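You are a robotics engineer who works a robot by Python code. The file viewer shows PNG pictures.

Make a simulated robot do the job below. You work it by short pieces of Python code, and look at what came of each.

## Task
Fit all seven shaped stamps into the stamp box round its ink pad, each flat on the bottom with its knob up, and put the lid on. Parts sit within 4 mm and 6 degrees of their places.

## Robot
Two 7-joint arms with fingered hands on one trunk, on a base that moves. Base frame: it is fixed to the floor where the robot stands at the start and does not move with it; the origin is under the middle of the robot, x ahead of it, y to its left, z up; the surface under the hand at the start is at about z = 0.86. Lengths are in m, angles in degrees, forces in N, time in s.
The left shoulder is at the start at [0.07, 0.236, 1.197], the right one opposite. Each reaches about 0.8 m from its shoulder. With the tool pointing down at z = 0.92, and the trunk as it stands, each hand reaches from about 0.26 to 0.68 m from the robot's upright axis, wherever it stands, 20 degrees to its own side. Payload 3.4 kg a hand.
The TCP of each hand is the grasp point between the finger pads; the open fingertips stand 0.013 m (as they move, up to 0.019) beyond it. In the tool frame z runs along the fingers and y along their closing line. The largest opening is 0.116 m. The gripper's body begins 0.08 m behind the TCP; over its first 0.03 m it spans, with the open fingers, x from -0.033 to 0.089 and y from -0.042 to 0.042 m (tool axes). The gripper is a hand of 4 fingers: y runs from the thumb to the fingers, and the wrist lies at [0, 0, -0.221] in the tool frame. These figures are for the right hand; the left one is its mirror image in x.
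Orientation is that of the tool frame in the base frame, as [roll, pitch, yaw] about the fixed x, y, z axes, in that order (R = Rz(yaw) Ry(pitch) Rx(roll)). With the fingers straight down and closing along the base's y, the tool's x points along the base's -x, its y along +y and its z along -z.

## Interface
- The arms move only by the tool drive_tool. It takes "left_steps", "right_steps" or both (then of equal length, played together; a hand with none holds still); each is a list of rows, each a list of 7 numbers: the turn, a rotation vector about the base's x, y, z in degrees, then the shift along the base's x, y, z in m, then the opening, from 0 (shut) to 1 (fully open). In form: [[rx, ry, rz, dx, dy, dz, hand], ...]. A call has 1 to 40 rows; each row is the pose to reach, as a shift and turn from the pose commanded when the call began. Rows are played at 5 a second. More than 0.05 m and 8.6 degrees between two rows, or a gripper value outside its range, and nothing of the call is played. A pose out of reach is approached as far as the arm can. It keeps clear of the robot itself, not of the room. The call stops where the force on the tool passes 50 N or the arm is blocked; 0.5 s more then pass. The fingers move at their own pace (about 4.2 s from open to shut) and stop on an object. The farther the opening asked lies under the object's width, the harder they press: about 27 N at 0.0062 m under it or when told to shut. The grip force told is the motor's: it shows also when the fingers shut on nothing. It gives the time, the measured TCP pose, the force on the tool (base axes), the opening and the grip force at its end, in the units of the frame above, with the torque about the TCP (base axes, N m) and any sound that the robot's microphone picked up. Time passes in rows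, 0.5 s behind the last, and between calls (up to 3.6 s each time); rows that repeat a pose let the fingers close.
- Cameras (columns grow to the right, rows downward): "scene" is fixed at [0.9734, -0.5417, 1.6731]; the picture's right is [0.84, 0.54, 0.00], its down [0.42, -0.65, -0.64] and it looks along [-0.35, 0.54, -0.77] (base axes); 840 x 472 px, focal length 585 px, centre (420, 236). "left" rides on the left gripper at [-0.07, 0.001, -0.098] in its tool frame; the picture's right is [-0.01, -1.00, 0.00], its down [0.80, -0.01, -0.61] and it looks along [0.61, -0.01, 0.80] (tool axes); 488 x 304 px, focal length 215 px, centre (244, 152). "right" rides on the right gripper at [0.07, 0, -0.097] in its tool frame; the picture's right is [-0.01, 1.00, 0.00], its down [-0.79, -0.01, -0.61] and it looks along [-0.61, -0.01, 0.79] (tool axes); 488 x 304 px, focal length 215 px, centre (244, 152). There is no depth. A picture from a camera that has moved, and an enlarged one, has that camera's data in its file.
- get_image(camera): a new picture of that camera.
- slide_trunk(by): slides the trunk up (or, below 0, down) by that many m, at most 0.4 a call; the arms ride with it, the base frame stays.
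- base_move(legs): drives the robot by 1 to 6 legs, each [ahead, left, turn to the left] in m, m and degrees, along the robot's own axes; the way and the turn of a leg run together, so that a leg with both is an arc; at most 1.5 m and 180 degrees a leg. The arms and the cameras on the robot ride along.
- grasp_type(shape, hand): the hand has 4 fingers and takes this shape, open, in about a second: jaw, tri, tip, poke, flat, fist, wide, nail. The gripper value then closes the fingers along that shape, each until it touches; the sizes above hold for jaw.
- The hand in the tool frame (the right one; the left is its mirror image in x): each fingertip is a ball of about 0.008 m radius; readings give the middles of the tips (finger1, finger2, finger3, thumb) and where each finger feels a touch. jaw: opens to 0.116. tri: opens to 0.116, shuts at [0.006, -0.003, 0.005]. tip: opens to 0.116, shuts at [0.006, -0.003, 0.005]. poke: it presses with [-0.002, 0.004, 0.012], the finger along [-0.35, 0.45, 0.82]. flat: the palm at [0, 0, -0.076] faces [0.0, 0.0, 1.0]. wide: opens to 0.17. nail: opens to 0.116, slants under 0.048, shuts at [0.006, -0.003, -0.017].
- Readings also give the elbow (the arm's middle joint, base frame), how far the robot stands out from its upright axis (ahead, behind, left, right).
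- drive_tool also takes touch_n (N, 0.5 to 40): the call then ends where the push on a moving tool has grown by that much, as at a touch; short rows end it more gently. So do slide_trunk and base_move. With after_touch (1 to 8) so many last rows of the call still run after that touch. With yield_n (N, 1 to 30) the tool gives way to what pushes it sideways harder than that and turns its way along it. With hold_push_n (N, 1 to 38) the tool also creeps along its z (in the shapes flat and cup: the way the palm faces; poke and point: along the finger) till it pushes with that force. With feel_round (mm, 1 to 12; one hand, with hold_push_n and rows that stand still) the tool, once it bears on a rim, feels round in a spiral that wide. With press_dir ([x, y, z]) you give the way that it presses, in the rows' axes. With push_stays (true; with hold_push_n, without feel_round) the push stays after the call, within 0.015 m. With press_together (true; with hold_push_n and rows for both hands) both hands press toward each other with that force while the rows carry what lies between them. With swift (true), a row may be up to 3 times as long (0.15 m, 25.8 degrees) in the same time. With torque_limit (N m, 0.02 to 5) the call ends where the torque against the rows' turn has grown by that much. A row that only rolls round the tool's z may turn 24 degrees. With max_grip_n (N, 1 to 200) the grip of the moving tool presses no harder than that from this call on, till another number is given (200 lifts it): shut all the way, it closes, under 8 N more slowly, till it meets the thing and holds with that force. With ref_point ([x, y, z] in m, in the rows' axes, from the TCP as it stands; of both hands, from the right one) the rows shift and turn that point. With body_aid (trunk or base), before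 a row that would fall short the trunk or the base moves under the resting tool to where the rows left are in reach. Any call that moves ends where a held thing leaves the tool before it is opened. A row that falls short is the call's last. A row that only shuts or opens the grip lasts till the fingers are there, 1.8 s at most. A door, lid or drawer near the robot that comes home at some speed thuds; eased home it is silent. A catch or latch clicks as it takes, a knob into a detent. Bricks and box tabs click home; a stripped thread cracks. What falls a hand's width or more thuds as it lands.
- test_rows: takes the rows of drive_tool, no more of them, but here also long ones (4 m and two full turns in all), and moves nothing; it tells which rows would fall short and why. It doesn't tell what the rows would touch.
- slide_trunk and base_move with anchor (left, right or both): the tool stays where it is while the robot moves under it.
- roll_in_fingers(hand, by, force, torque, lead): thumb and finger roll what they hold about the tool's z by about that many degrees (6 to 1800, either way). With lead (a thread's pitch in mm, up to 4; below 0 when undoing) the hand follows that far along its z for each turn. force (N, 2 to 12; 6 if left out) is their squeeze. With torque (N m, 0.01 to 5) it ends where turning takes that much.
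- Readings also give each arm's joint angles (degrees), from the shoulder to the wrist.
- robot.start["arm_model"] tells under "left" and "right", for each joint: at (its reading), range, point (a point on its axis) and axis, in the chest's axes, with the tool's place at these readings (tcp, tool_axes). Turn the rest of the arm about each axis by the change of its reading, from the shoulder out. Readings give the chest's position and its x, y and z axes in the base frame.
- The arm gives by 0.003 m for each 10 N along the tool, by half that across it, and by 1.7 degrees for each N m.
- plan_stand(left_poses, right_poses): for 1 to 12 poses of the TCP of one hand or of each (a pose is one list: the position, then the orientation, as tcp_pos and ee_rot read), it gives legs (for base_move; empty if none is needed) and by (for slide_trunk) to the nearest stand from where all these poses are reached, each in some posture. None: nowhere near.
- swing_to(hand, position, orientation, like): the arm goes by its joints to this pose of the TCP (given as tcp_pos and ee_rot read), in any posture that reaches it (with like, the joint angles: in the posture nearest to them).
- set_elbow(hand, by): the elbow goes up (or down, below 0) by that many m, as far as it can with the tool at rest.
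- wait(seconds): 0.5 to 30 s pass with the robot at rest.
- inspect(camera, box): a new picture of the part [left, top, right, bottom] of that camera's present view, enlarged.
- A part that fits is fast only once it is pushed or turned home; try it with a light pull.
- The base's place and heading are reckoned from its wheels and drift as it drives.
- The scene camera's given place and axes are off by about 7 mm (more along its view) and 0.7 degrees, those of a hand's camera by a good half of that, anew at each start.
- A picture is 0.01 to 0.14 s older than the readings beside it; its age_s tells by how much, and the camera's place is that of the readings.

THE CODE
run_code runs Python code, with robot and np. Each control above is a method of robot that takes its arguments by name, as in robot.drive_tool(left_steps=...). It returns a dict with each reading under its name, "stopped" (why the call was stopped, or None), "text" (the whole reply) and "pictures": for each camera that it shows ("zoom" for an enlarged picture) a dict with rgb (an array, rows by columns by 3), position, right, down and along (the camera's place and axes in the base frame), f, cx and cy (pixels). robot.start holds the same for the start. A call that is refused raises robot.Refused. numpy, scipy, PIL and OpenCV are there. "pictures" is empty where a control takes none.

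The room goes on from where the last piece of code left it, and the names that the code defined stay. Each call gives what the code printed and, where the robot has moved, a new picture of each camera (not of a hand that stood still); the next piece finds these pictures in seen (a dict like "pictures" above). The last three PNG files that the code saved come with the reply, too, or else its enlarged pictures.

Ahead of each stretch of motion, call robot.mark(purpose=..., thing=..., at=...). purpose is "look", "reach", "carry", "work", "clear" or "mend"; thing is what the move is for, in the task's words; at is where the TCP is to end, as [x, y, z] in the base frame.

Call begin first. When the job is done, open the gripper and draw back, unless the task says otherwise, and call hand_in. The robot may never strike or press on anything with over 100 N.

Request:
begin()

```text
The code runs in /workdir/runs/start0.
time: 0.0
left_tcp_pos: [0.5389, 0.1763, 1.1311]
left_ee_rot: [180.0, -0.1, -180.0]
left_wrist_force: [0.0, 0.1, -0.3]
left_moment: [-0.02, -0.02, -0.02]
left_finger_gap: 0.1159
left_finger_force: 0.1
left_shape: jaw
left_fingertips: [[-0.0193, 0.0658, 0.0047], [0.0188, 0.066, 0.0053], [0.0193, -0.0655, 0.0048], [-0.0193, -0.066, 0.0046]]
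left_joint angles: [99.9, 31.9, -76.2, 74.9, -86.6, 110.4, -45.3]
left_elbow: [0.3092, 0.3561, 1.2472]
right_tcp_pos: [0.4361, -0.273, 1.091]
right_ee_rot: [-179.9, -0.1, 179.9]
right_wrist_force: [0.3, 0.8, -0.4]
right_moment: [0.0, -0.03, 0.0]
right_finger_gap: 0.116
right_finger_force: 0.0
right_shape: jaw
right_fingertips: [[0.0196, 0.0657, 0.0052], [-0.0184, 0.0661, 0.0058], [-0.0189, -0.0665, 0.0054], [0.0187, -0.0654, 0.0051]]
right_joint angles: [79.2, 59.4, -55.8, 109.0, -87.2, 115.2, 138.6]
right_elbow: [0.2307, -0.4587, 1.1813]
trunk travel left (down, up): [-0.703, 0.237]
robot x, y, heading: [0.0038, -0.0028, 0.2]
stands out: [0.633, 0.263, 0.429, 0.534]
chest position: [0.0042, 0.0002, 1.1968]
chest axes: [[1.0, 0.0, -0.003], [0.0, 1.0, 0.0005], [0.003, -0.0005, 1.0]]
at 0 s; pictures: scene, right, left
```

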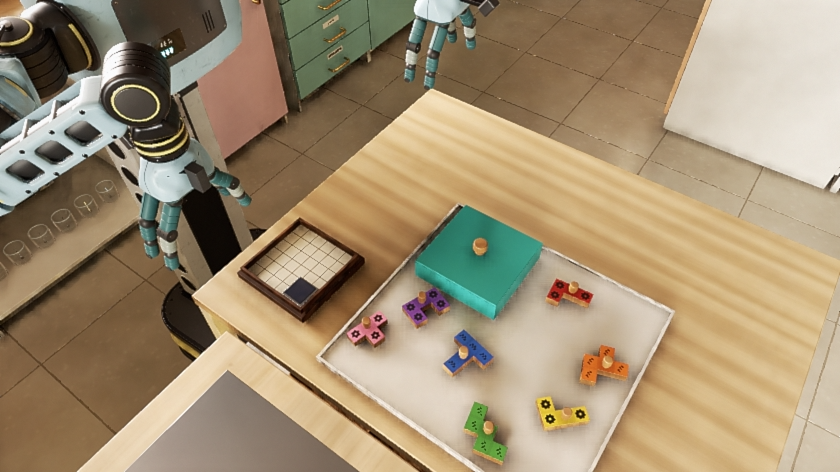

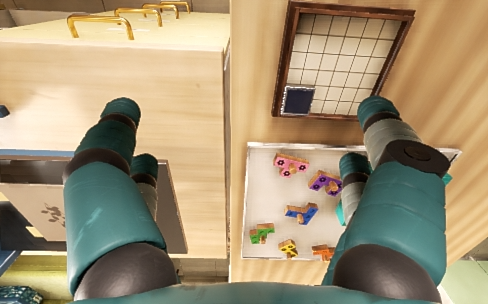

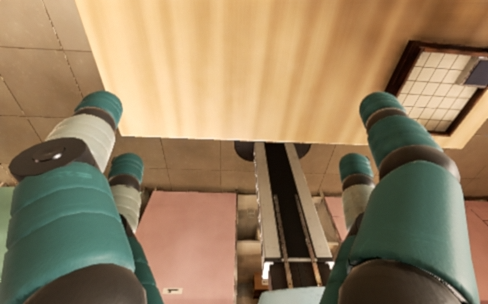

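```python
from PIL import Image
import json
print(robot.start.keys())
for c,p in robot.start['pictures'].items():
    print(c,{k:v for k,v in p.items() if k!='rgb'})
print(json.dumps(robot.start['arm_model']))
z1=robot.inspect(camera='scene',box=[225,205,385,330])
z2=robot.inspect(camera='scene',box=[330,270,510,390])
z3=robot.inspect(camera='scene',box=[450,330,650,472])
for z in (z1,z2,z3):
    p=z['pictures']['zoom'];print(p['rgb'].shape,{k:v for k,v in p.items() if k!='rgb'})
```

```text
dict_keys(['stopped', 'text', 'time', 'left_tcp_pos', 'left_ee_rot', 'left_wrist_force', 'left_moment', 'left_finger_gap', 'left_finger_force', 'left_shape', 'left_fingertips', 'left_joint angles', 'left_elbow', 'right_tcp_pos', 'right_ee_rot', 'right_wrist_force', 'right_moment', 'right_finger_gap', 'right_finger_force', 'right_shape', 'right_fingertips', 'right_joint angles', 'right_elbow', 'trunk travel left (down, up)', 'robot x, y, heading', 'stands out', 'chest position', 'chest axes', 'pictures', 'arm_model'])
scene {'position': array([ 0.9734, -0.5417,  1.6731]), 'right': array([0.8391, 0.544 , 0.    ]), 'down': array([ 0.419 , -0.6462, -0.6378]), 'along': array([-0.347 ,  0.5352, -0.7702]), 'f': 584.7, 'cx': 420.0, 'cy': 236.0, 'age_s': 0.114}
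right {'position': array([ 0.3671, -0.2747,  1.188 ]), 'right': array([ 9.6e-03,  1.0e+00, -2.0e-04]), 'down': array([ 0.7956, -0.0075,  0.6058]), 'along': array([ 0.6058, -0.0059, -0.7957]), 'f': 214.6, 'cx': 244.0, 'cy': 152.0, 'age_s': 0.081}
left {'position': array([0.608 , 0.1782, 1.2276]), 'right': array([ 1.11e-02, -1.00e+00, -1.00e-04]), 'down': array([-0.7934, -0.0089,  0.6086]), 'along': array([-0.6085, -0.0067, -0.7935]), 'f': 214.6, 'cx': 244.0, 'cy': 152.0, 'age_s': 0.102}
{"left": {"at": [99.89, 31.9, -76.21, 74.93, -86.61, 110.4, -45.34], "range": [[-66.0, 170.0], [-23.0, 147.0], [-147.0, 147.0], [2.0, 144.0], [-164.0, 164.0], [-115.0, 115.0], [-172.0, 172.0]], "point": [[0.0664, 0.1698, 0.0002], [0.0664, 0.2367, 0.0002], [0.135, 0.28, 0.0123], [0.3083, 0.3576, 0.05], [0.3926, 0.3144, 0.0859], [0.5298, 0.1785, 0.1585], [0.5301, 0.1785, 0.1035]], "axis": [[0.0, -1.0, 0.0005], [-0.1747, 0.0005, 0.9846], [-0.8359, -0.5286, -0.148], [0.2937, -0.2028, -0.9342], [-0.6651, 0.6586, -0.352], [0.7028, 0.7114, 0.0031], [-0.0049, 0.0004, 1.0]], "slides": [false, false, false, false, false, false, false], "tcp": [0.5309, 0.1784, -0.0629], "tool_axes": [[-1.0, -0.0002, -0.0049], [-0.0002, 1.0, -0.0004], [0.0049, -0.0004, -1.0]]}, "right": {"at": [79.23, 59.41, -55.84, 109.04, -87.15, 115.18, 138.6], "range": [[-66.0, 170.0], [-23.0, 147.0], [-147.0, 147.0], [2.0, 144.0], [-164.0, 164.0], [-115.0, 115.0], [-172.0, 172.0]], "point": [[0.0664, -0.1686, 0.0004], [0.0664, -0.2355, 0.0004], [0.1074, -0.3062, -0.0072], [0.2262, -0.4589, -0.013], [0.3052, -0.4123, 0.03], [0.4283, -0.2722, 0.1183], [0.4286, -0.2722, 0.0633]], "axis": [[0.0, -1.0, 0.0005], [-0.1839, -0.0005, -0.9829], [0.5002, -0.8609, -0.0932], [-0.3229, -0.2853, 0.9024], [0.5963, 0.6791, 0.4281], [-0.7501, 0.6613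, -0.0043], [0.0051, -0.0006, -1.0]], "slides": [false, false, false, false, false, false, false], "tcp": [0.4294, -0.2723, -0.1031], "tool_axes": [[-1.0, 0.0, -0.0051], [0.0, 1.0, -0.0006], [0.0051, -0.0006, -1.0]]}}
(472, 840, 3) {'position': array([ 0.9734, -0.5417,  1.6731]), 'right': array([0.8391, 0.544 , 0.    ]), 'down': array([ 0.419 , -0.6462, -0.6378]), 'along': array([-0.347 ,  0.5352, -0.7702]), 'f': 2208.0, 'cx': 854.2, 'cy': 117.1, 'age_s': 0.114}
(472, 840, 3) {'position': array([ 0.9734, -0.5417,  1.6731]), 'right': array([0.8391, 0.544 , 0.    ]), 'down': array([ 0.419 , -0.6462, -0.6378]), 'along': array([-0.347 ,  0.5352, -0.7702]), 'f': 2300.0, 'cx': 420.0, 'cy': -133.7, 'age_s': 0.114}
(472, 840, 3) {'position': array([ 0.9734, -0.5417,  1.6731]), 'right': array([0.8391, 0.544 , 0.    ]), 'down': array([ 0.419 , -0.6462, -0.6378]), 'along': array([-0.347 ,  0.5352, -0.7702]), 'f': 1943.7, 'cx': -12.1, 'cy': -312.5, 'age_s': 0.114}
at 0 s; pictures: 002_zoom.png, 003_zoom.png, 004_zoom.png
```

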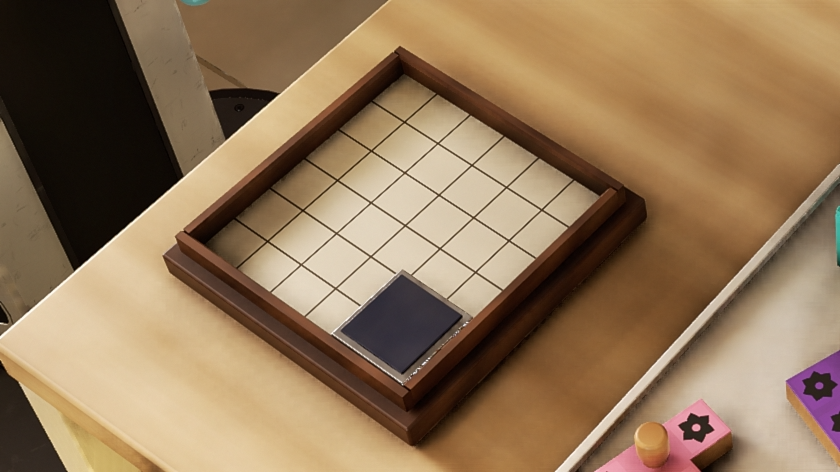

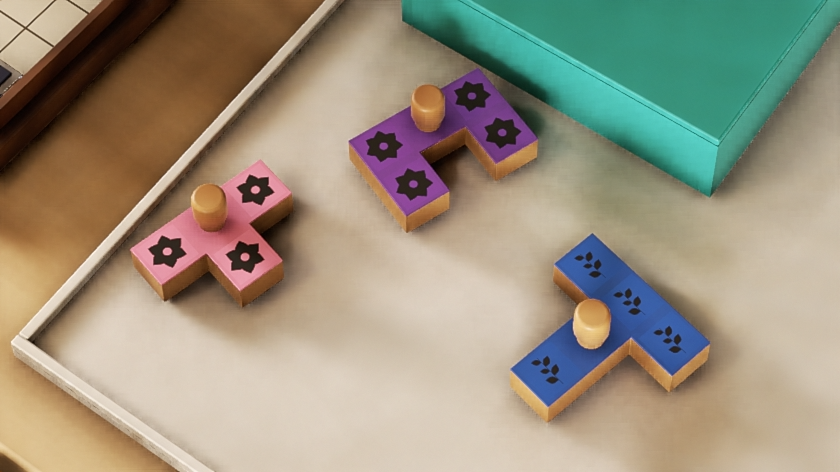

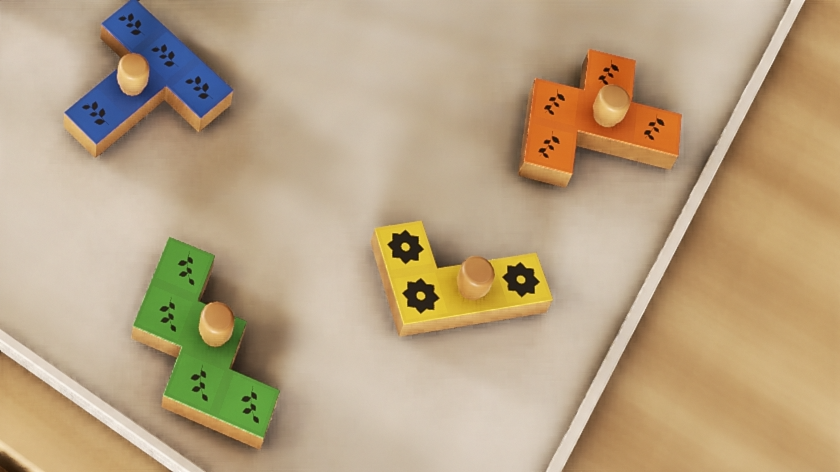

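```python
z4=robot.inspect(camera='scene',box=[520,260,620,325])
z5=robot.inspect(camera='scene',box=[400,195,560,325])
z6=robot.inspect(camera='right',box=[255,0,435,130])
```

```text
at 0 s; pictures: 005_zoom.png, 006_zoom.png, 007_zoom.png
```

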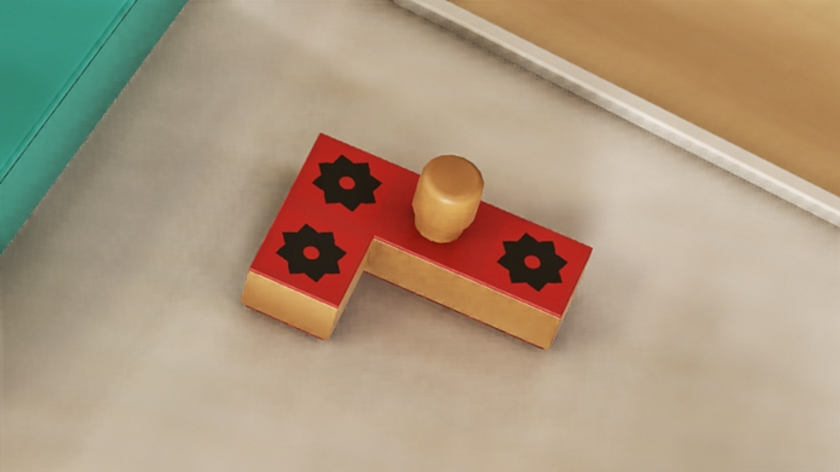

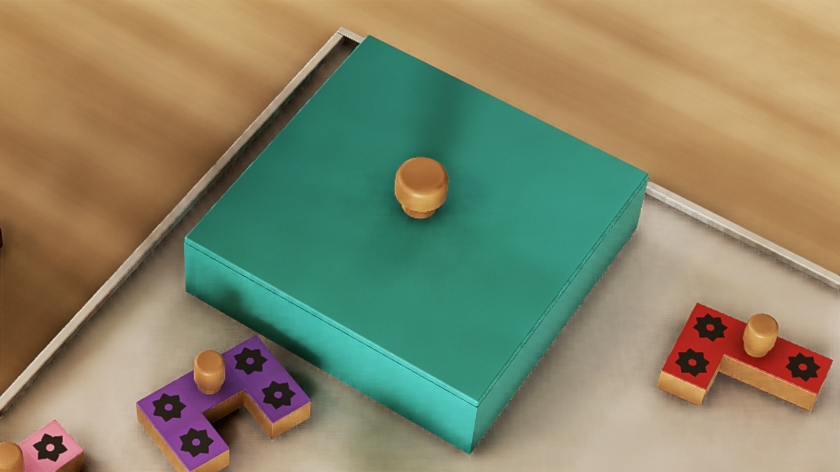

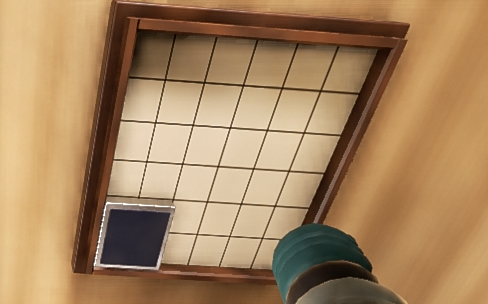

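```python
import cv2
from scipy.spatial.transform import Rotation as Rot
from scipy.optimize import least_squares
def ray(p,u,v):
    d=p['along']+p['right']*(u-p['cx'])/p['f']+p['down']*(v-p['cy'])/p['f']
    return d/np.linalg.norm(d)
def onz(p,u,v,z):
    d=ray(p,u,v); return p['position']+d*(z-p['position'][2])/d[2]
def proj(p,X):
    X=np.asarray(X,float)-p['position']
    w=X@p['along']
    return np.stack([p['cx']+p['f']*(X@p['right'])/w,p['cy']+p['f']*(X@p['down'])/w],-1)
def zoom(cam,cu,cv,w):
    W,H=(840,472) if cam=='scene' else (488,304)
    h=w*H/W
    l=min(max(cu-w/2,0),W-w);t=min(max(cv-h/2,0),H-h)
    return robot.inspect(camera=cam,box=[int(l),int(t),int(l+w),int(t+h)])['pictures']['zoom']
cent={'pink':(368,330),'purple':(426,306),'blue':(468,353),'green':(486,432),'yellow':(563,413),'orange':(603,365),'red':(569,293)}
Z={k:zoom('scene',*c,130) for k,c in cent.items()}
for k in ['pink','purple','blue']:
    Image.fromarray(Z[k]['rgb']).save(f'z_{k}.png')
S=robot.start['pictures']['scene'];R0=robot.start['pictures']['right'];L0=robot.start['pictures']['left']
for k,c in cent.items(): print(k,onz(S,*c,0.875))
print(onz(S,301,265,0.87),onz(S,480,250,0.91))
```

```text
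pink [ 0.64943285 -0.19151598  0.875     ]
purple [ 0.70167122 -0.10480664  0.875     ]
blue [ 0.80070625 -0.14119237  0.875     ]
green [ 0.8826982  -0.23349861  0.875     ]
yellow [ 0.96102011 -0.15011374  0.875     ]
orange [ 0.98046586 -0.04852015  0.875     ]
red [0.88487756 0.04397943 0.875     ]
[ 0.47562039 -0.14864712  0.87      ] [0.72968312 0.01745838 0.91      ]
at 0 s; pictures: z_pink.png, z_purple.png, z_blue.png
```

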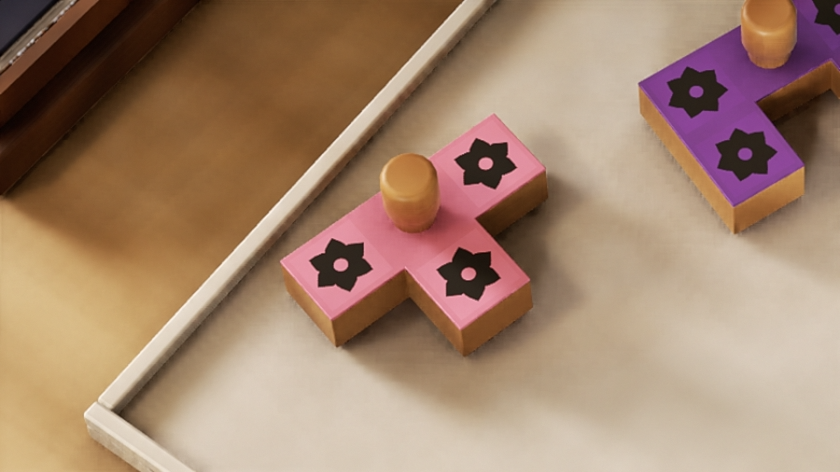

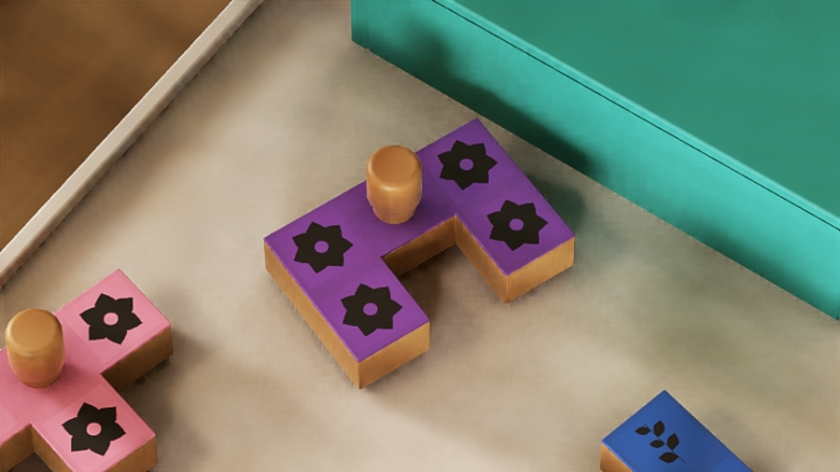

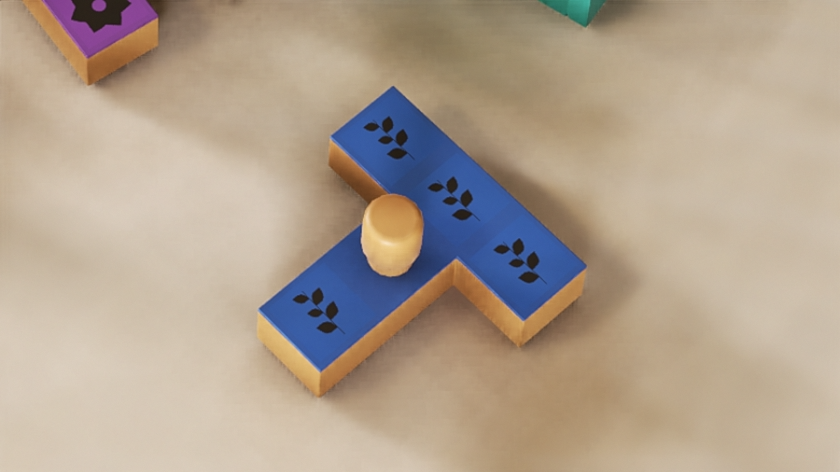

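```python
for k in ['green','yellow','orange']:
    Image.fromarray(Z[k]['rgb']).save(f'z_{k}.png')
```

```text
at 0 s; pictures: z_green.png, z_yellow.png, z_orange.png
```

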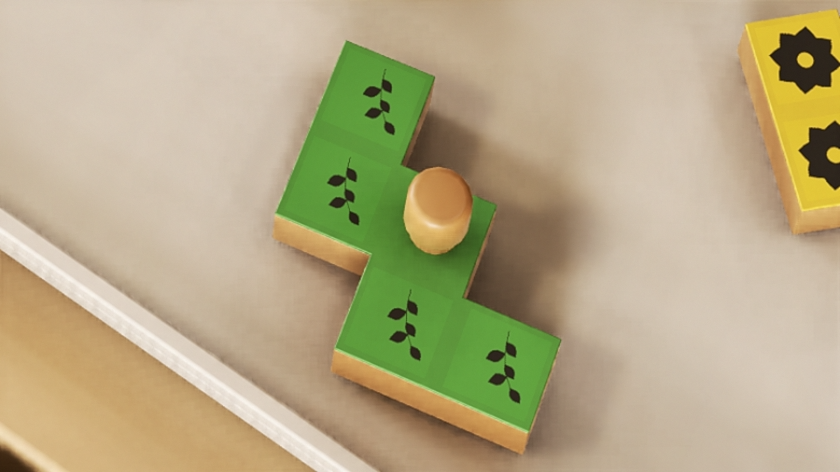

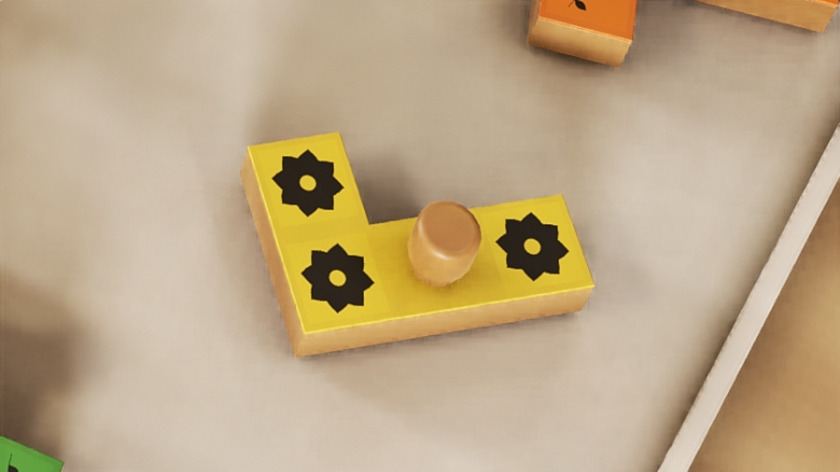

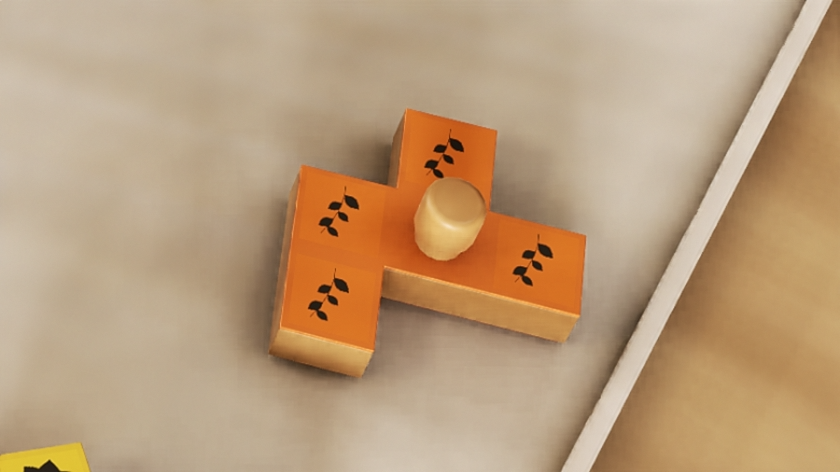

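```python
np.set_printoptions(precision=4,suppress=True,linewidth=160)
Z['red']=z4['pictures']['zoom']
cor={'pink':[(280,262),(495,114),(547,169),(476,219),(530,279),(461,330),(405,267),(332,319)],
'purple':[(264,238),(477,118),(575,235),(507,275),(456,214),(381,257),(430,320),(359,361)],
'blue':[(330,138),(394,86),(587,267),(524,320),(457,258),(321,371),(258,309)],
'green':[(347,41),(435,76),(402,164),(496,205),(464,298),(561,340),(528,431),(335,349),(371,253),(276,212)],
'yellow':[(248,146),(339,132),(369,225),(562,194),(594,286),(305,333)],
'orange':[(302,166),(396,188),(407,109),(497,130),(490,211),(586,235),(579,315),(384,266),(373,351),(280,327)],
'red':[(321,133),(592,248),(560,318),(374,237),(337,307),(250,269)]}
for k,v in cor.items():
    P=np.array([onz(Z[k],*c,0.877) for c in v])
    d=np.roll(P,-1,0)-P
    print(k);print(np.c_[P[:,:2],np.linalg.norm(d,axis=1),np.degrees(np.arctan2(d[:,1],d[:,0]))])
print('table',[onz(S,*c,0.86) for c in [(193,296),(431,89),(839,250),(420,472),(226,333),(80,470)]])
B1=z1['pictures']['zoom'];B2=z6['pictures']['zoom'];LZ=z5['pictures']['zoom']
print('lid',[onz(LZ,*c,0.91) for c in [(186,238),(368,35),(648,175),(478,402)]])
a=zoom('scene',301,268,190)
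Image.fromarray(B1['rgb']).resize((1680,944),Image.LANCZOS).save('a.png')
Image.fromarray(B2['rgb']).resize((1464,912),Image.LANCZOS).save('b.png')
B3=robot.inspect(camera='left',box=[368,30,488,140])['pictures']['zoom']
Image.fromarray(B3['rgb']).resize((1464,912),Image.LANCZOS).save('c.png')
```

```text
pink
[[   0.6257   -0.2158    0.065    72.9256]
 [   0.6448   -0.1536    0.0207  -16.7038]
 [   0.6647   -0.1596    0.0218 -106.9348]
 [   0.6583   -0.1805    0.0215  -17.3609]
 [   0.6788   -0.1869    0.021  -106.0761]
 [   0.673    -0.207     0.0222  162.9609]
 [   0.6517   -0.2005    0.0217 -106.5838]
 [   0.6456   -0.2213    0.0206  164.3071]]
purple
[[   0.6696   -0.1267    0.0647   66.9576]
 [   0.6949   -0.0672    0.0426  -22.992 ]
 [   0.7341   -0.0838    0.0208 -112.829 ]
 [   0.726    -0.103     0.0218  157.6257]
 [   0.7059   -0.0947    0.0226 -113.0292]
 [   0.697    -0.1155    0.0218  -23.5849]
 [   0.717    -0.1243    0.0209 -113.3155]
 [   0.7087   -0.1434    0.0426  156.9174]]
blue
[[   0.7696   -0.1305    0.0214   74.6877]
 [   0.7752   -0.1098    0.0646  -15.6363]
 [   0.8375   -0.1272    0.0207 -106.1167]
 [   0.8317   -0.1471    0.0216  165.4179]
 [   0.8108   -0.1417    0.0436 -105.8607]
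 [   0.7989   -0.1837    0.021   164.9216]
 [   0.7787   -0.1782    0.0486  100.7623]]
green
[[   0.8477   -0.2038    0.0206    9.7303]
 [   0.868    -0.2004    0.0218  -80.4636]
 [   0.8716   -0.2218    0.0216    8.093 ]
 [   0.893    -0.2188    0.0219  -79.893 ]
 [   0.8969   -0.2403    0.0216    8.669 ]
 [   0.9182   -0.237     0.0207  -81.6874]
 [   0.9212   -0.2575    0.0426 -170.5244]
 [   0.8793   -0.2646    0.0223   99.517 ]
 [   0.8756   -0.2426    0.0218 -171.2768]
 [   0.854    -0.2459    0.0425   98.5241]]
yellow
[[   0.92     -0.152     0.021    41.995 ]
 [   0.9356   -0.138     0.0219  -47.8061]
 [   0.9503   -0.1542    0.0442   42.2217]
 [   0.983    -0.1245    0.0211  -48.3731]
 [   0.9971   -0.1403    0.065  -137.8189]
 [   0.9489   -0.1839    0.043   132.1542]]
orange
[[   0.9501   -0.0469    0.0217   17.6729]
 [   0.9708   -0.0403    0.0218  105.1518]
 [   0.9651   -0.0193    0.0209   17.4824]
 [   0.985    -0.013     0.022   -73.1998]
 [   0.9914   -0.0341    0.0218   16.6266]
 [   1.0123   -0.0278    0.021   -74.1225]
 [   1.018    -0.048     0.0439 -163.2104]
 [   0.976    -0.0607    0.022   -74.3696]
 [   0.982    -0.0819    0.0209 -163.3822]
 [   0.9619   -0.0879    0.0426  106.1291]]
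red
[[   0.8554    0.0583    0.0645    3.5615]
 [   0.9198    0.0623    0.0215  -86.7484]
 [   0.921     0.0409    0.0437 -176.7345]
 [   0.8775    0.0384    0.0218  -87.8567]
 [   0.8783    0.0166    0.0206 -176.4013]
 [   0.8577    0.0153    0.0431   93.0621]]
table [array([ 0.3606, -0.291 ,  0.86  ]), array([0.3914, 0.4021, 0.86  ]), array([1.247 , 0.3999, 0.86  ]), array([ 0.8327, -0.3246,  0.86  ]), array([ 0.4574, -0.312 ,  0.86  ]), array([ 0.4443, -0.5732,  0.86  ])]
lid [array([ 0.6519, -0.0592,  0.91  ]), array([0.6583, 0.0932, 0.91  ]), array([0.8109, 0.0875, 0.91  ]), array([ 0.8038, -0.0648,  0.91  ])]
at 0 s; pictures: a.png, b.png, c.png
```

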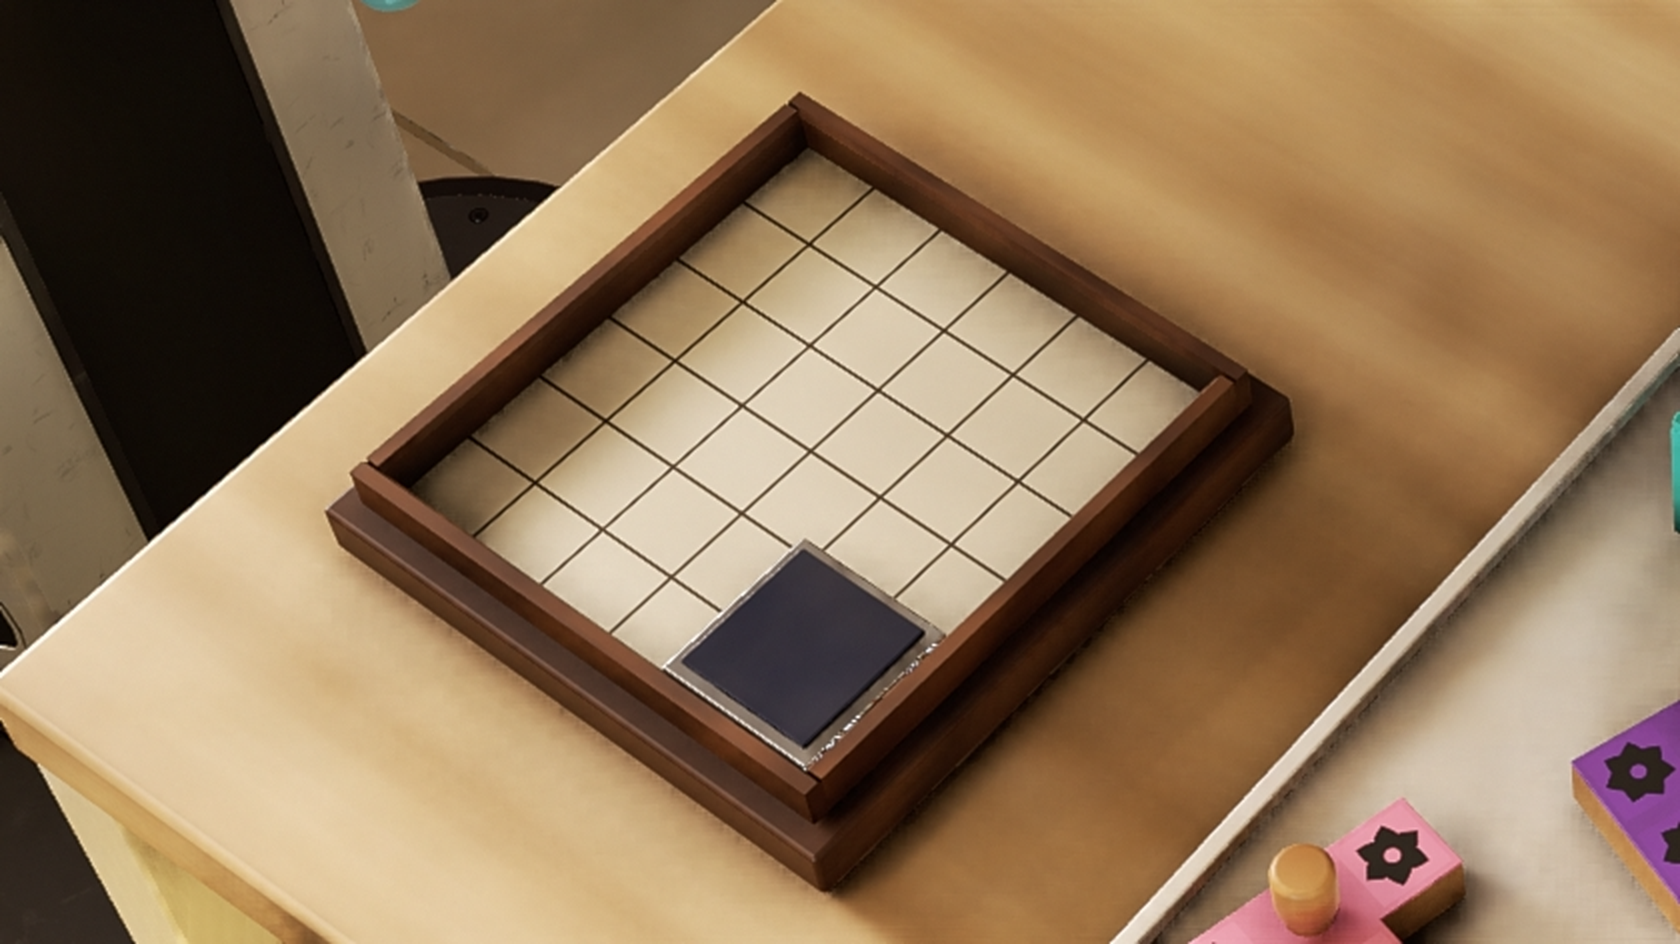

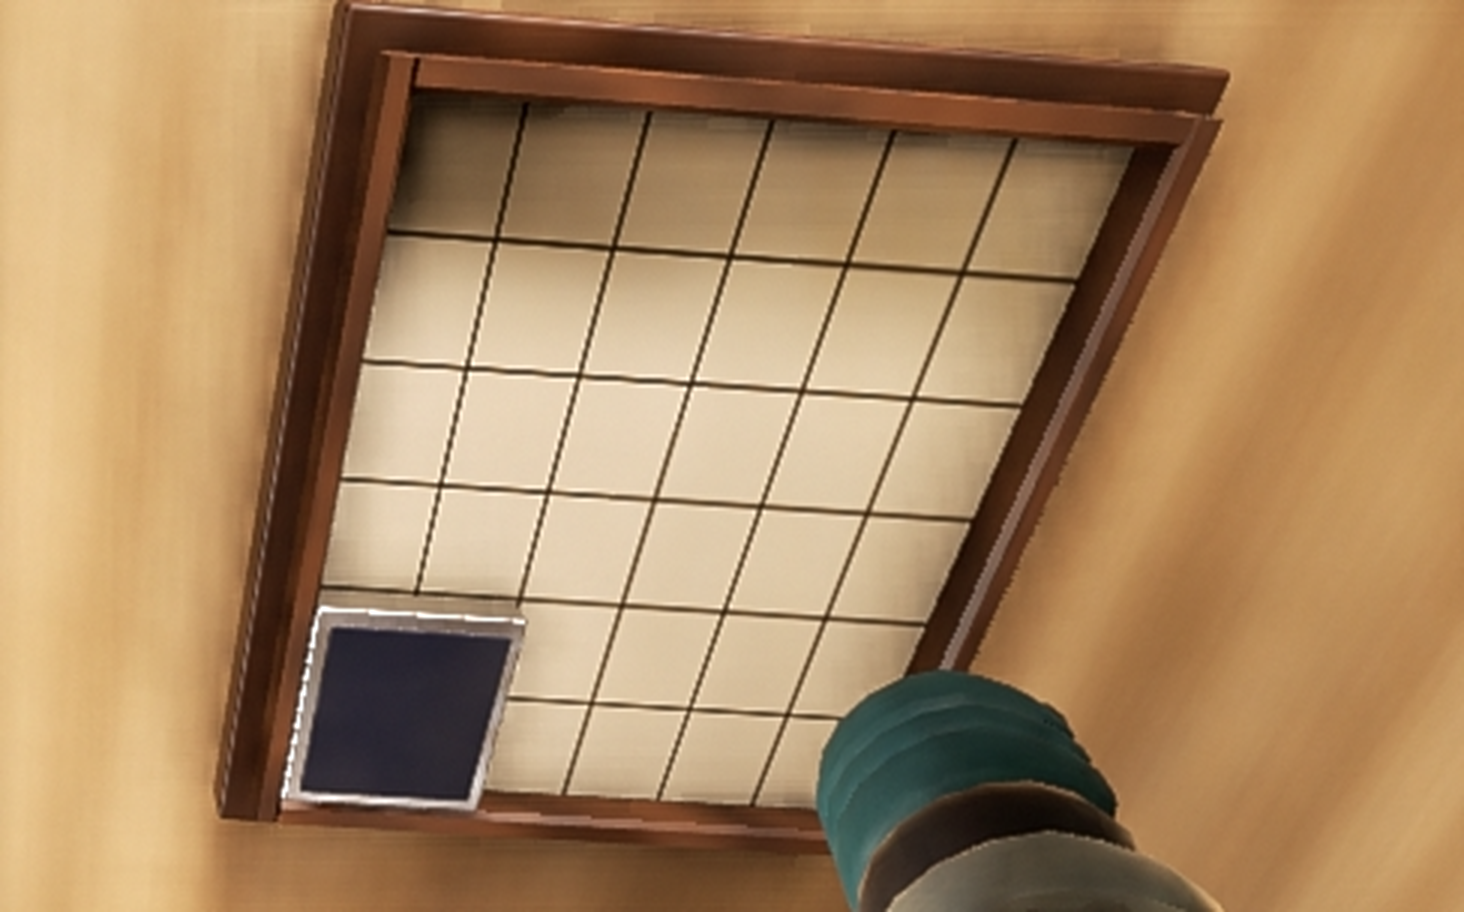

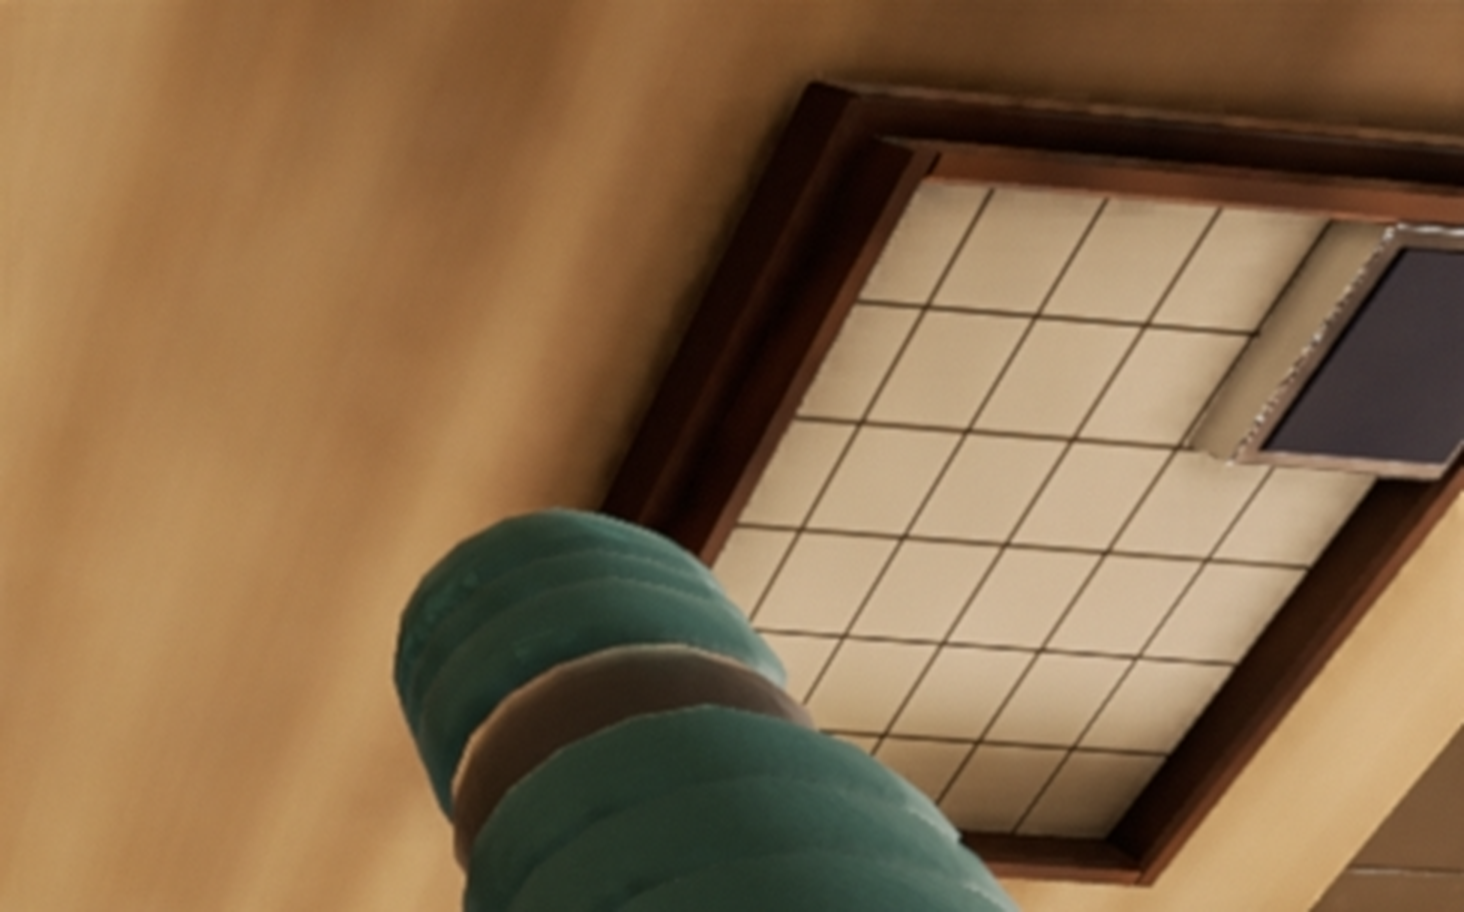

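```python
shape={'pink':[(0,0),(0,-1),(0,1),(1,0)],'purple':[(0,0),(0,-1),(0,1),(1,-1),(1,1)],'blue':[(0,0),(0,-1),(0,1),(-1,1),(1,1)],
'green':[(0,0),(-1,1),(-1,0),(0,-1),(1,-1)],'yellow':[(0,0),(-1,0),(1,0),(-1,1)],'orange':[(0,0),(-1,0),(1,0),(0,1),(-1,-1)],'red':[(0,0),(-1,0),(1,0),(-1,-1)]}
th0={'pink':-16.8,'purple':-23,'blue':-15.5,'green':9,'yellow':42,'orange':16.8,'red':3.4}
def rotc(c,k):
    for _ in range(k%4): c=[(-y,x) for x,y in c]
    return c
free={(i,j) for i in range(6) for j in range(6)}-{(4,0),(4,1),(5,0),(5,1)}
sols=[]
def solve(free,left,acc):
    if not left: sols.append(dict(acc));return
    c=min(free)
    for n in left:
        for k in range(4):
            s=rotc(shape[n],k);m=min(s);o=(c[0]-m[0],c[1]-m[1])
            cs={(x+o[0],y+o[1]) for x,y in s}
            if cs<=free: solve(free-cs,[l for l in left if l!=n],acc+[(n,(o,k))])
solve(free,list(shape),[])
print(len(sols))
for s in sols:
    g=[['..']*6 for _ in range(6)]
    for n,(o,k) in s.items():
        for q,(x,y) in enumerate(rotc(shape[n],k)): g[x+o[0]][y+o[1]]=n[:2].upper() if q==0 else n[:2]
    print({n:(o,round((k*90-4-th0[n]+180)%360-180)) for n,(o,k) in s.items()})
    for i in range(5,-1,-1): print(' '.join(g[i][::-1]))
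print(robot.plan_stand(right_poses=[[0.98,-0.048,0.89,180,0,180]])['text'])
print(robot.plan_stand(right_poses=[[0.98,-0.048,0.89,180,0,180],[0.475,-0.15,0.9,180,0,180]])['text'])
a=robot.inspect(camera='scene',box=[120,240,340,400]);b=robot.inspect(camera='scene',box=[0,0,420,300]);c=robot.inspect(camera='left',box=[160,130,420,304])
```

```text
1
{'blue': ((1, 1), 102), 'green': ((1, 3), -13), 'pink': ((1, 5), -77), 'red': ((2, 0), 173), 'orange': ((3, 4), -21), 'yellow': ((4, 2), -46), 'purple': ((5, 4), -161)}
pu PU pu ye .. ..
pu or pu YE .. ..
or OR ye ye re re
pi or or gr bl RE
PI pi GR gr BL re
pi gr gr bl bl bl
legs: [[0.9, 0.675, 0.0]]
by: -0.1
legs: None
by: None
at 0 s; pictures: scene, 019_zoom.png, 020_zoom.png, 021_zoom.png
```

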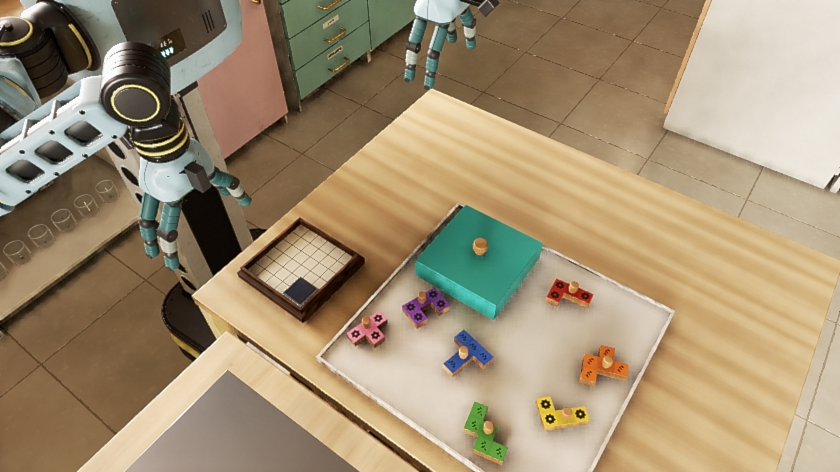

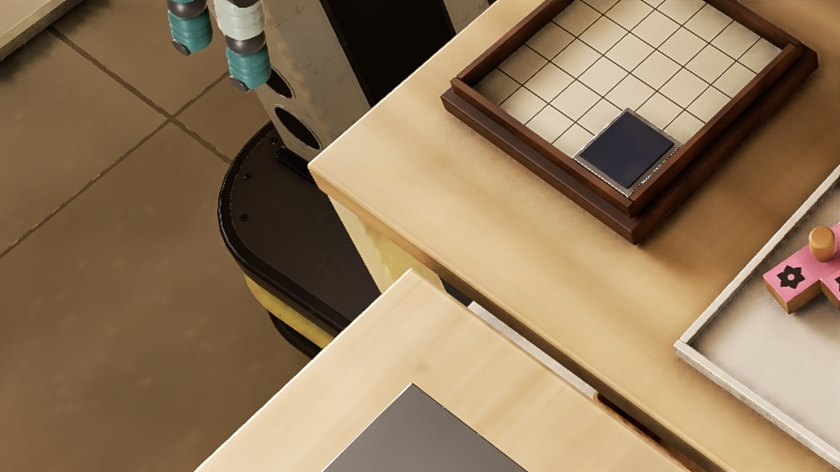

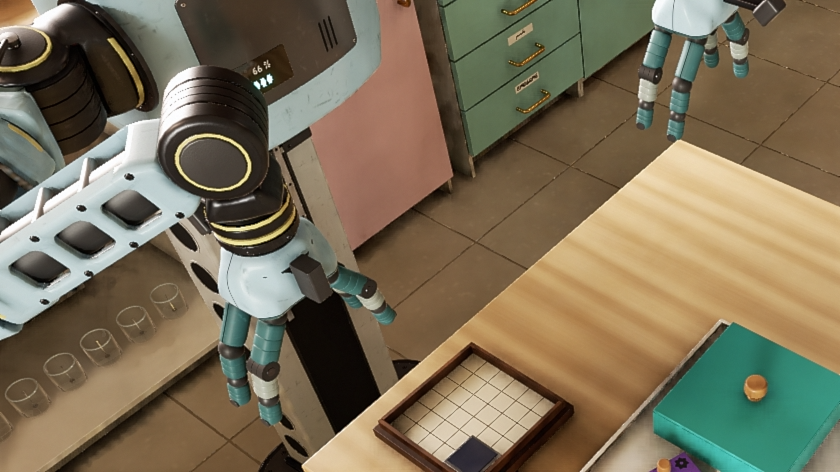

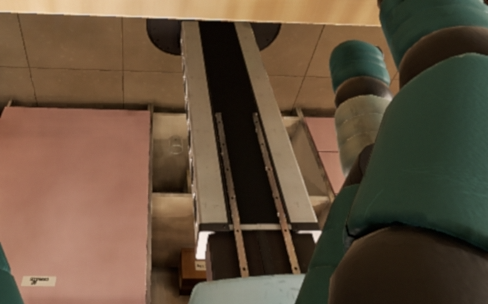

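```python
sol=sols[0]
def outline(cells,p=0.022,g=0.0005):
    cs=set(cells);E={}
    for x,y in cs:
        if (x,y-1) not in cs:E[(x-.5,y-.5)]=(x+.5,y-.5)
        if (x+1,y) not in cs:E[(x+.5,y-.5)]=(x+.5,y+.5)
        if (x,y+1) not in cs:E[(x+.5,y+.5)]=(x-.5,y+.5)
        if (x-1,y) not in cs:E[(x-.5,y+.5)]=(x-.5,y-.5)
    s=min(E);L=[s]
    while E[L[-1]]!=s:L.append(E[L[-1]])
    L=np.array(L);out=[]
    for i in range(len(L)):
        a=L[i]-L[i-1];b=L[(i+1)%len(L)]-L[i]
        if abs(a@b)<.5: out.append(L[i]*p+g*(np.array([-a[1],a[0]])+np.array([-b[1],b[0]])))
    return np.array(out)
def R2(t): t=np.radians(t);return np.array([[np.cos(t),-np.sin(t)],[np.sin(t),np.cos(t)]])
pose={}
for k,v in cor.items():
    P=np.array([onz(Z[k],*c,0.877) for c in v])[:,:2];O=outline(shape[k])
    def f(x):
        Q=O@R2(x[2]).T+x[:2]
        return np.concatenate([Q[np.argmin(np.linalg.norm(Q-p,axis=1))]-p for p in P])*1000
    c0=(P.max(0)+P.min(0))/2-((O@R2(th0[k]).T).max(0)+(O@R2(th0[k]).T).min(0))/2
    r=least_squares(f,[*c0,th0[k]],x_scale=[.001,.001,1]);pose[k]=r.x
    print(k,r.x,np.abs(r.fun).max())
    for yaw in (180,):
        print('  R',robot.plan_stand(right_poses=[[r.x[0],r.x[1],0.895,180,0,yaw]])['text'].replace('\n',' '),'  L',robot.plan_stand(left_poses=[[r.x[0],r.x[1],0.895,180,0,yaw]])['text'].replace('\n',' '))
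for x in (0.7,0.75,0.8,0.85,0.9):
    print(x,robot.plan_stand(right_poses=[[x,-0.19,0.895,180,0,180]])['text'].replace('\n',' '))
```

```text
pink [  0.6451  -0.1875 -17.0449] 0.38344048084071325
  R legs: [[0.0, 0.0, 30.0]] by: -0.1   L legs: [[0.0, -0.075, 0.0], [0.0, 0.0, -60.0]] by: 0.0
purple [  0.6917  -0.101  -23.0317] 0.2515900699729956
  R legs: [[0.075, 0.15, 0.0], [0.0, 0.0, 30.0]] by: 0.0   L legs: [[0.0, -0.075, 0.0], [0.0, 0.0, -60.0]] by: 0.0
blue [  0.7976  -0.1498 -15.5286] 0.4566556843046965
  R legs: [[0.075, 0.15, 0.0], [0.0, 0.0, 60.0]] by: -0.1   L legs: None by: None
green [ 0.8845 -0.2306  8.8692] 0.3812059057086703
  R legs: None by: None   L legs: None by: None
yellow [ 0.9659 -0.1543 42.2059] 0.15578270221476564
  R legs: None by: None   L legs: None by: None
orange [ 0.9841 -0.0474 16.5143] 0.41108568055697736
  R legs: [[0.9, 0.675, 0.0]] by: -0.1   L legs: None by: None
red [0.8882 0.0497 3.3026] 0.29893739844799594
  R legs: [[0.9, 0.675, 0.0]] by: 0.0   L legs: None by: None
0.7 legs: [[0.0, -0.075, 0.0], [0.0, 0.0, 60.0]] by: -0.1
0.75 legs: [[0.075, 0.15, 0.0], [0.0, 0.0, 30.0]] by: -0.1
0.8 legs: None by: None
0.85 legs: None by: None
0.9 legs: None by: None
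at 0 s; pictures: scene
```

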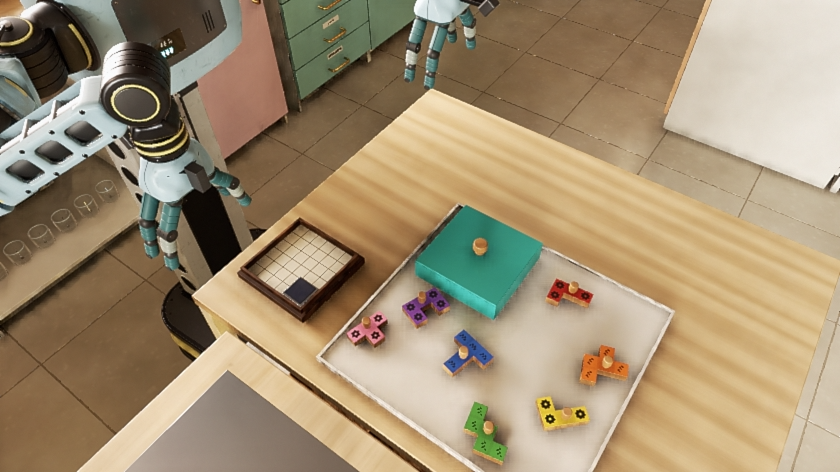

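```python
def tri(obs):
    A=np.zeros((3,3));bb=np.zeros(3)
    for p,u,v in obs:
        d=ray(p,u,v);M=np.eye(3)-np.outer(d,d);A+=M;bb+=M@p['position']
    X=np.linalg.solve(A,bb)
    return X,[round(float(np.linalg.norm(np.cross(X-p['position'],ray(p,u,v)))),4) for p,u,v in obs]
pa,pb,pc=[q['pictures']['zoom'] for q in (a,b,c)]
print('column top left',tri([(pb,308,140),(pc,197,224)]))
for z in (0.1,0.15,0.2,0.25,0.3):
    print(z,[onz(pa,*q,z)[:2] for q in [(268,124),(232,165),(220,215),(243,268),(333,337)]],[onz(pc,*q,z)[:2] for q in [(147,22),(160,48),(180,55),(258,52),(280,25)]])
g1=robot.inspect(camera='scene',box=[185,285,325,385]);g2=robot.inspect(camera='scene',box=[290,360,450,472]);g3=robot.inspect(camera='right',box=[140,0,300,100])
```

```text
column top left (array([-0.0503,  0.1059,  0.8863]), [0.0166, 0.0166])
0.1 [array([-0.2933, -0.0439]), array([-0.2845, -0.1032]), array([-0.2457, -0.1542]), array([-0.175 , -0.1855]), array([-0.0365, -0.1912])] [array([-0.1816,  0.2304]), array([-0.3036,  0.1821]), array([-0.3381,  0.1034]), array([-0.3194, -0.2001]), array([-0.1896, -0.26  ])]
0.15 [array([-0.253 , -0.0597]), array([-0.2445, -0.1171]), array([-0.2069, -0.1665]), array([-0.1385, -0.1969]), array([-0.0044, -0.2023])] [array([-0.1466,  0.2281]), array([-0.2632,  0.1819]), array([-0.2961,  0.1067]), array([-0.2783, -0.1833]), array([-0.1542, -0.2406])]
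0.2 [array([-0.2127, -0.0755]), array([-0.2045, -0.1311]), array([-0.1682, -0.1788]), array([-0.102 , -0.2082]), array([ 0.0277, -0.2135])] [array([-0.1116,  0.2258]), array([-0.2228,  0.1817]), array([-0.2542,  0.11  ]), array([-0.2372, -0.1666]), array([-0.1189, -0.2212])]
0.25 [array([-0.1725, -0.0913]), array([-0.1646, -0.145 ]), array([-0.1294, -0.1911]), array([-0.0655, -0.2195]), array([ 0.0598, -0.2246])] [array([-0.0766,  0.2235]), array([-0.1824,  0.1816]), array([-0.2122,  0.1134]), array([-0.196 , -0.1498]), array([-0.0835, -0.2017])]
0.3 [array([-0.1322, -0.1072]), array([-0.1246, -0.1589]), array([-0.0907, -0.2034]), array([-0.029 , -0.2308]), array([ 0.0919, -0.2358])] [array([-0.0415,  0.2211]), array([-0.1419,  0.1814]), array([-0.1703,  0.1167]), array([-0.1549, -0.133 ]), array([-0.0481, -0.1823])]
at 0 s; pictures: 043_zoom.png, 044_zoom.png, 045_zoom.png
```

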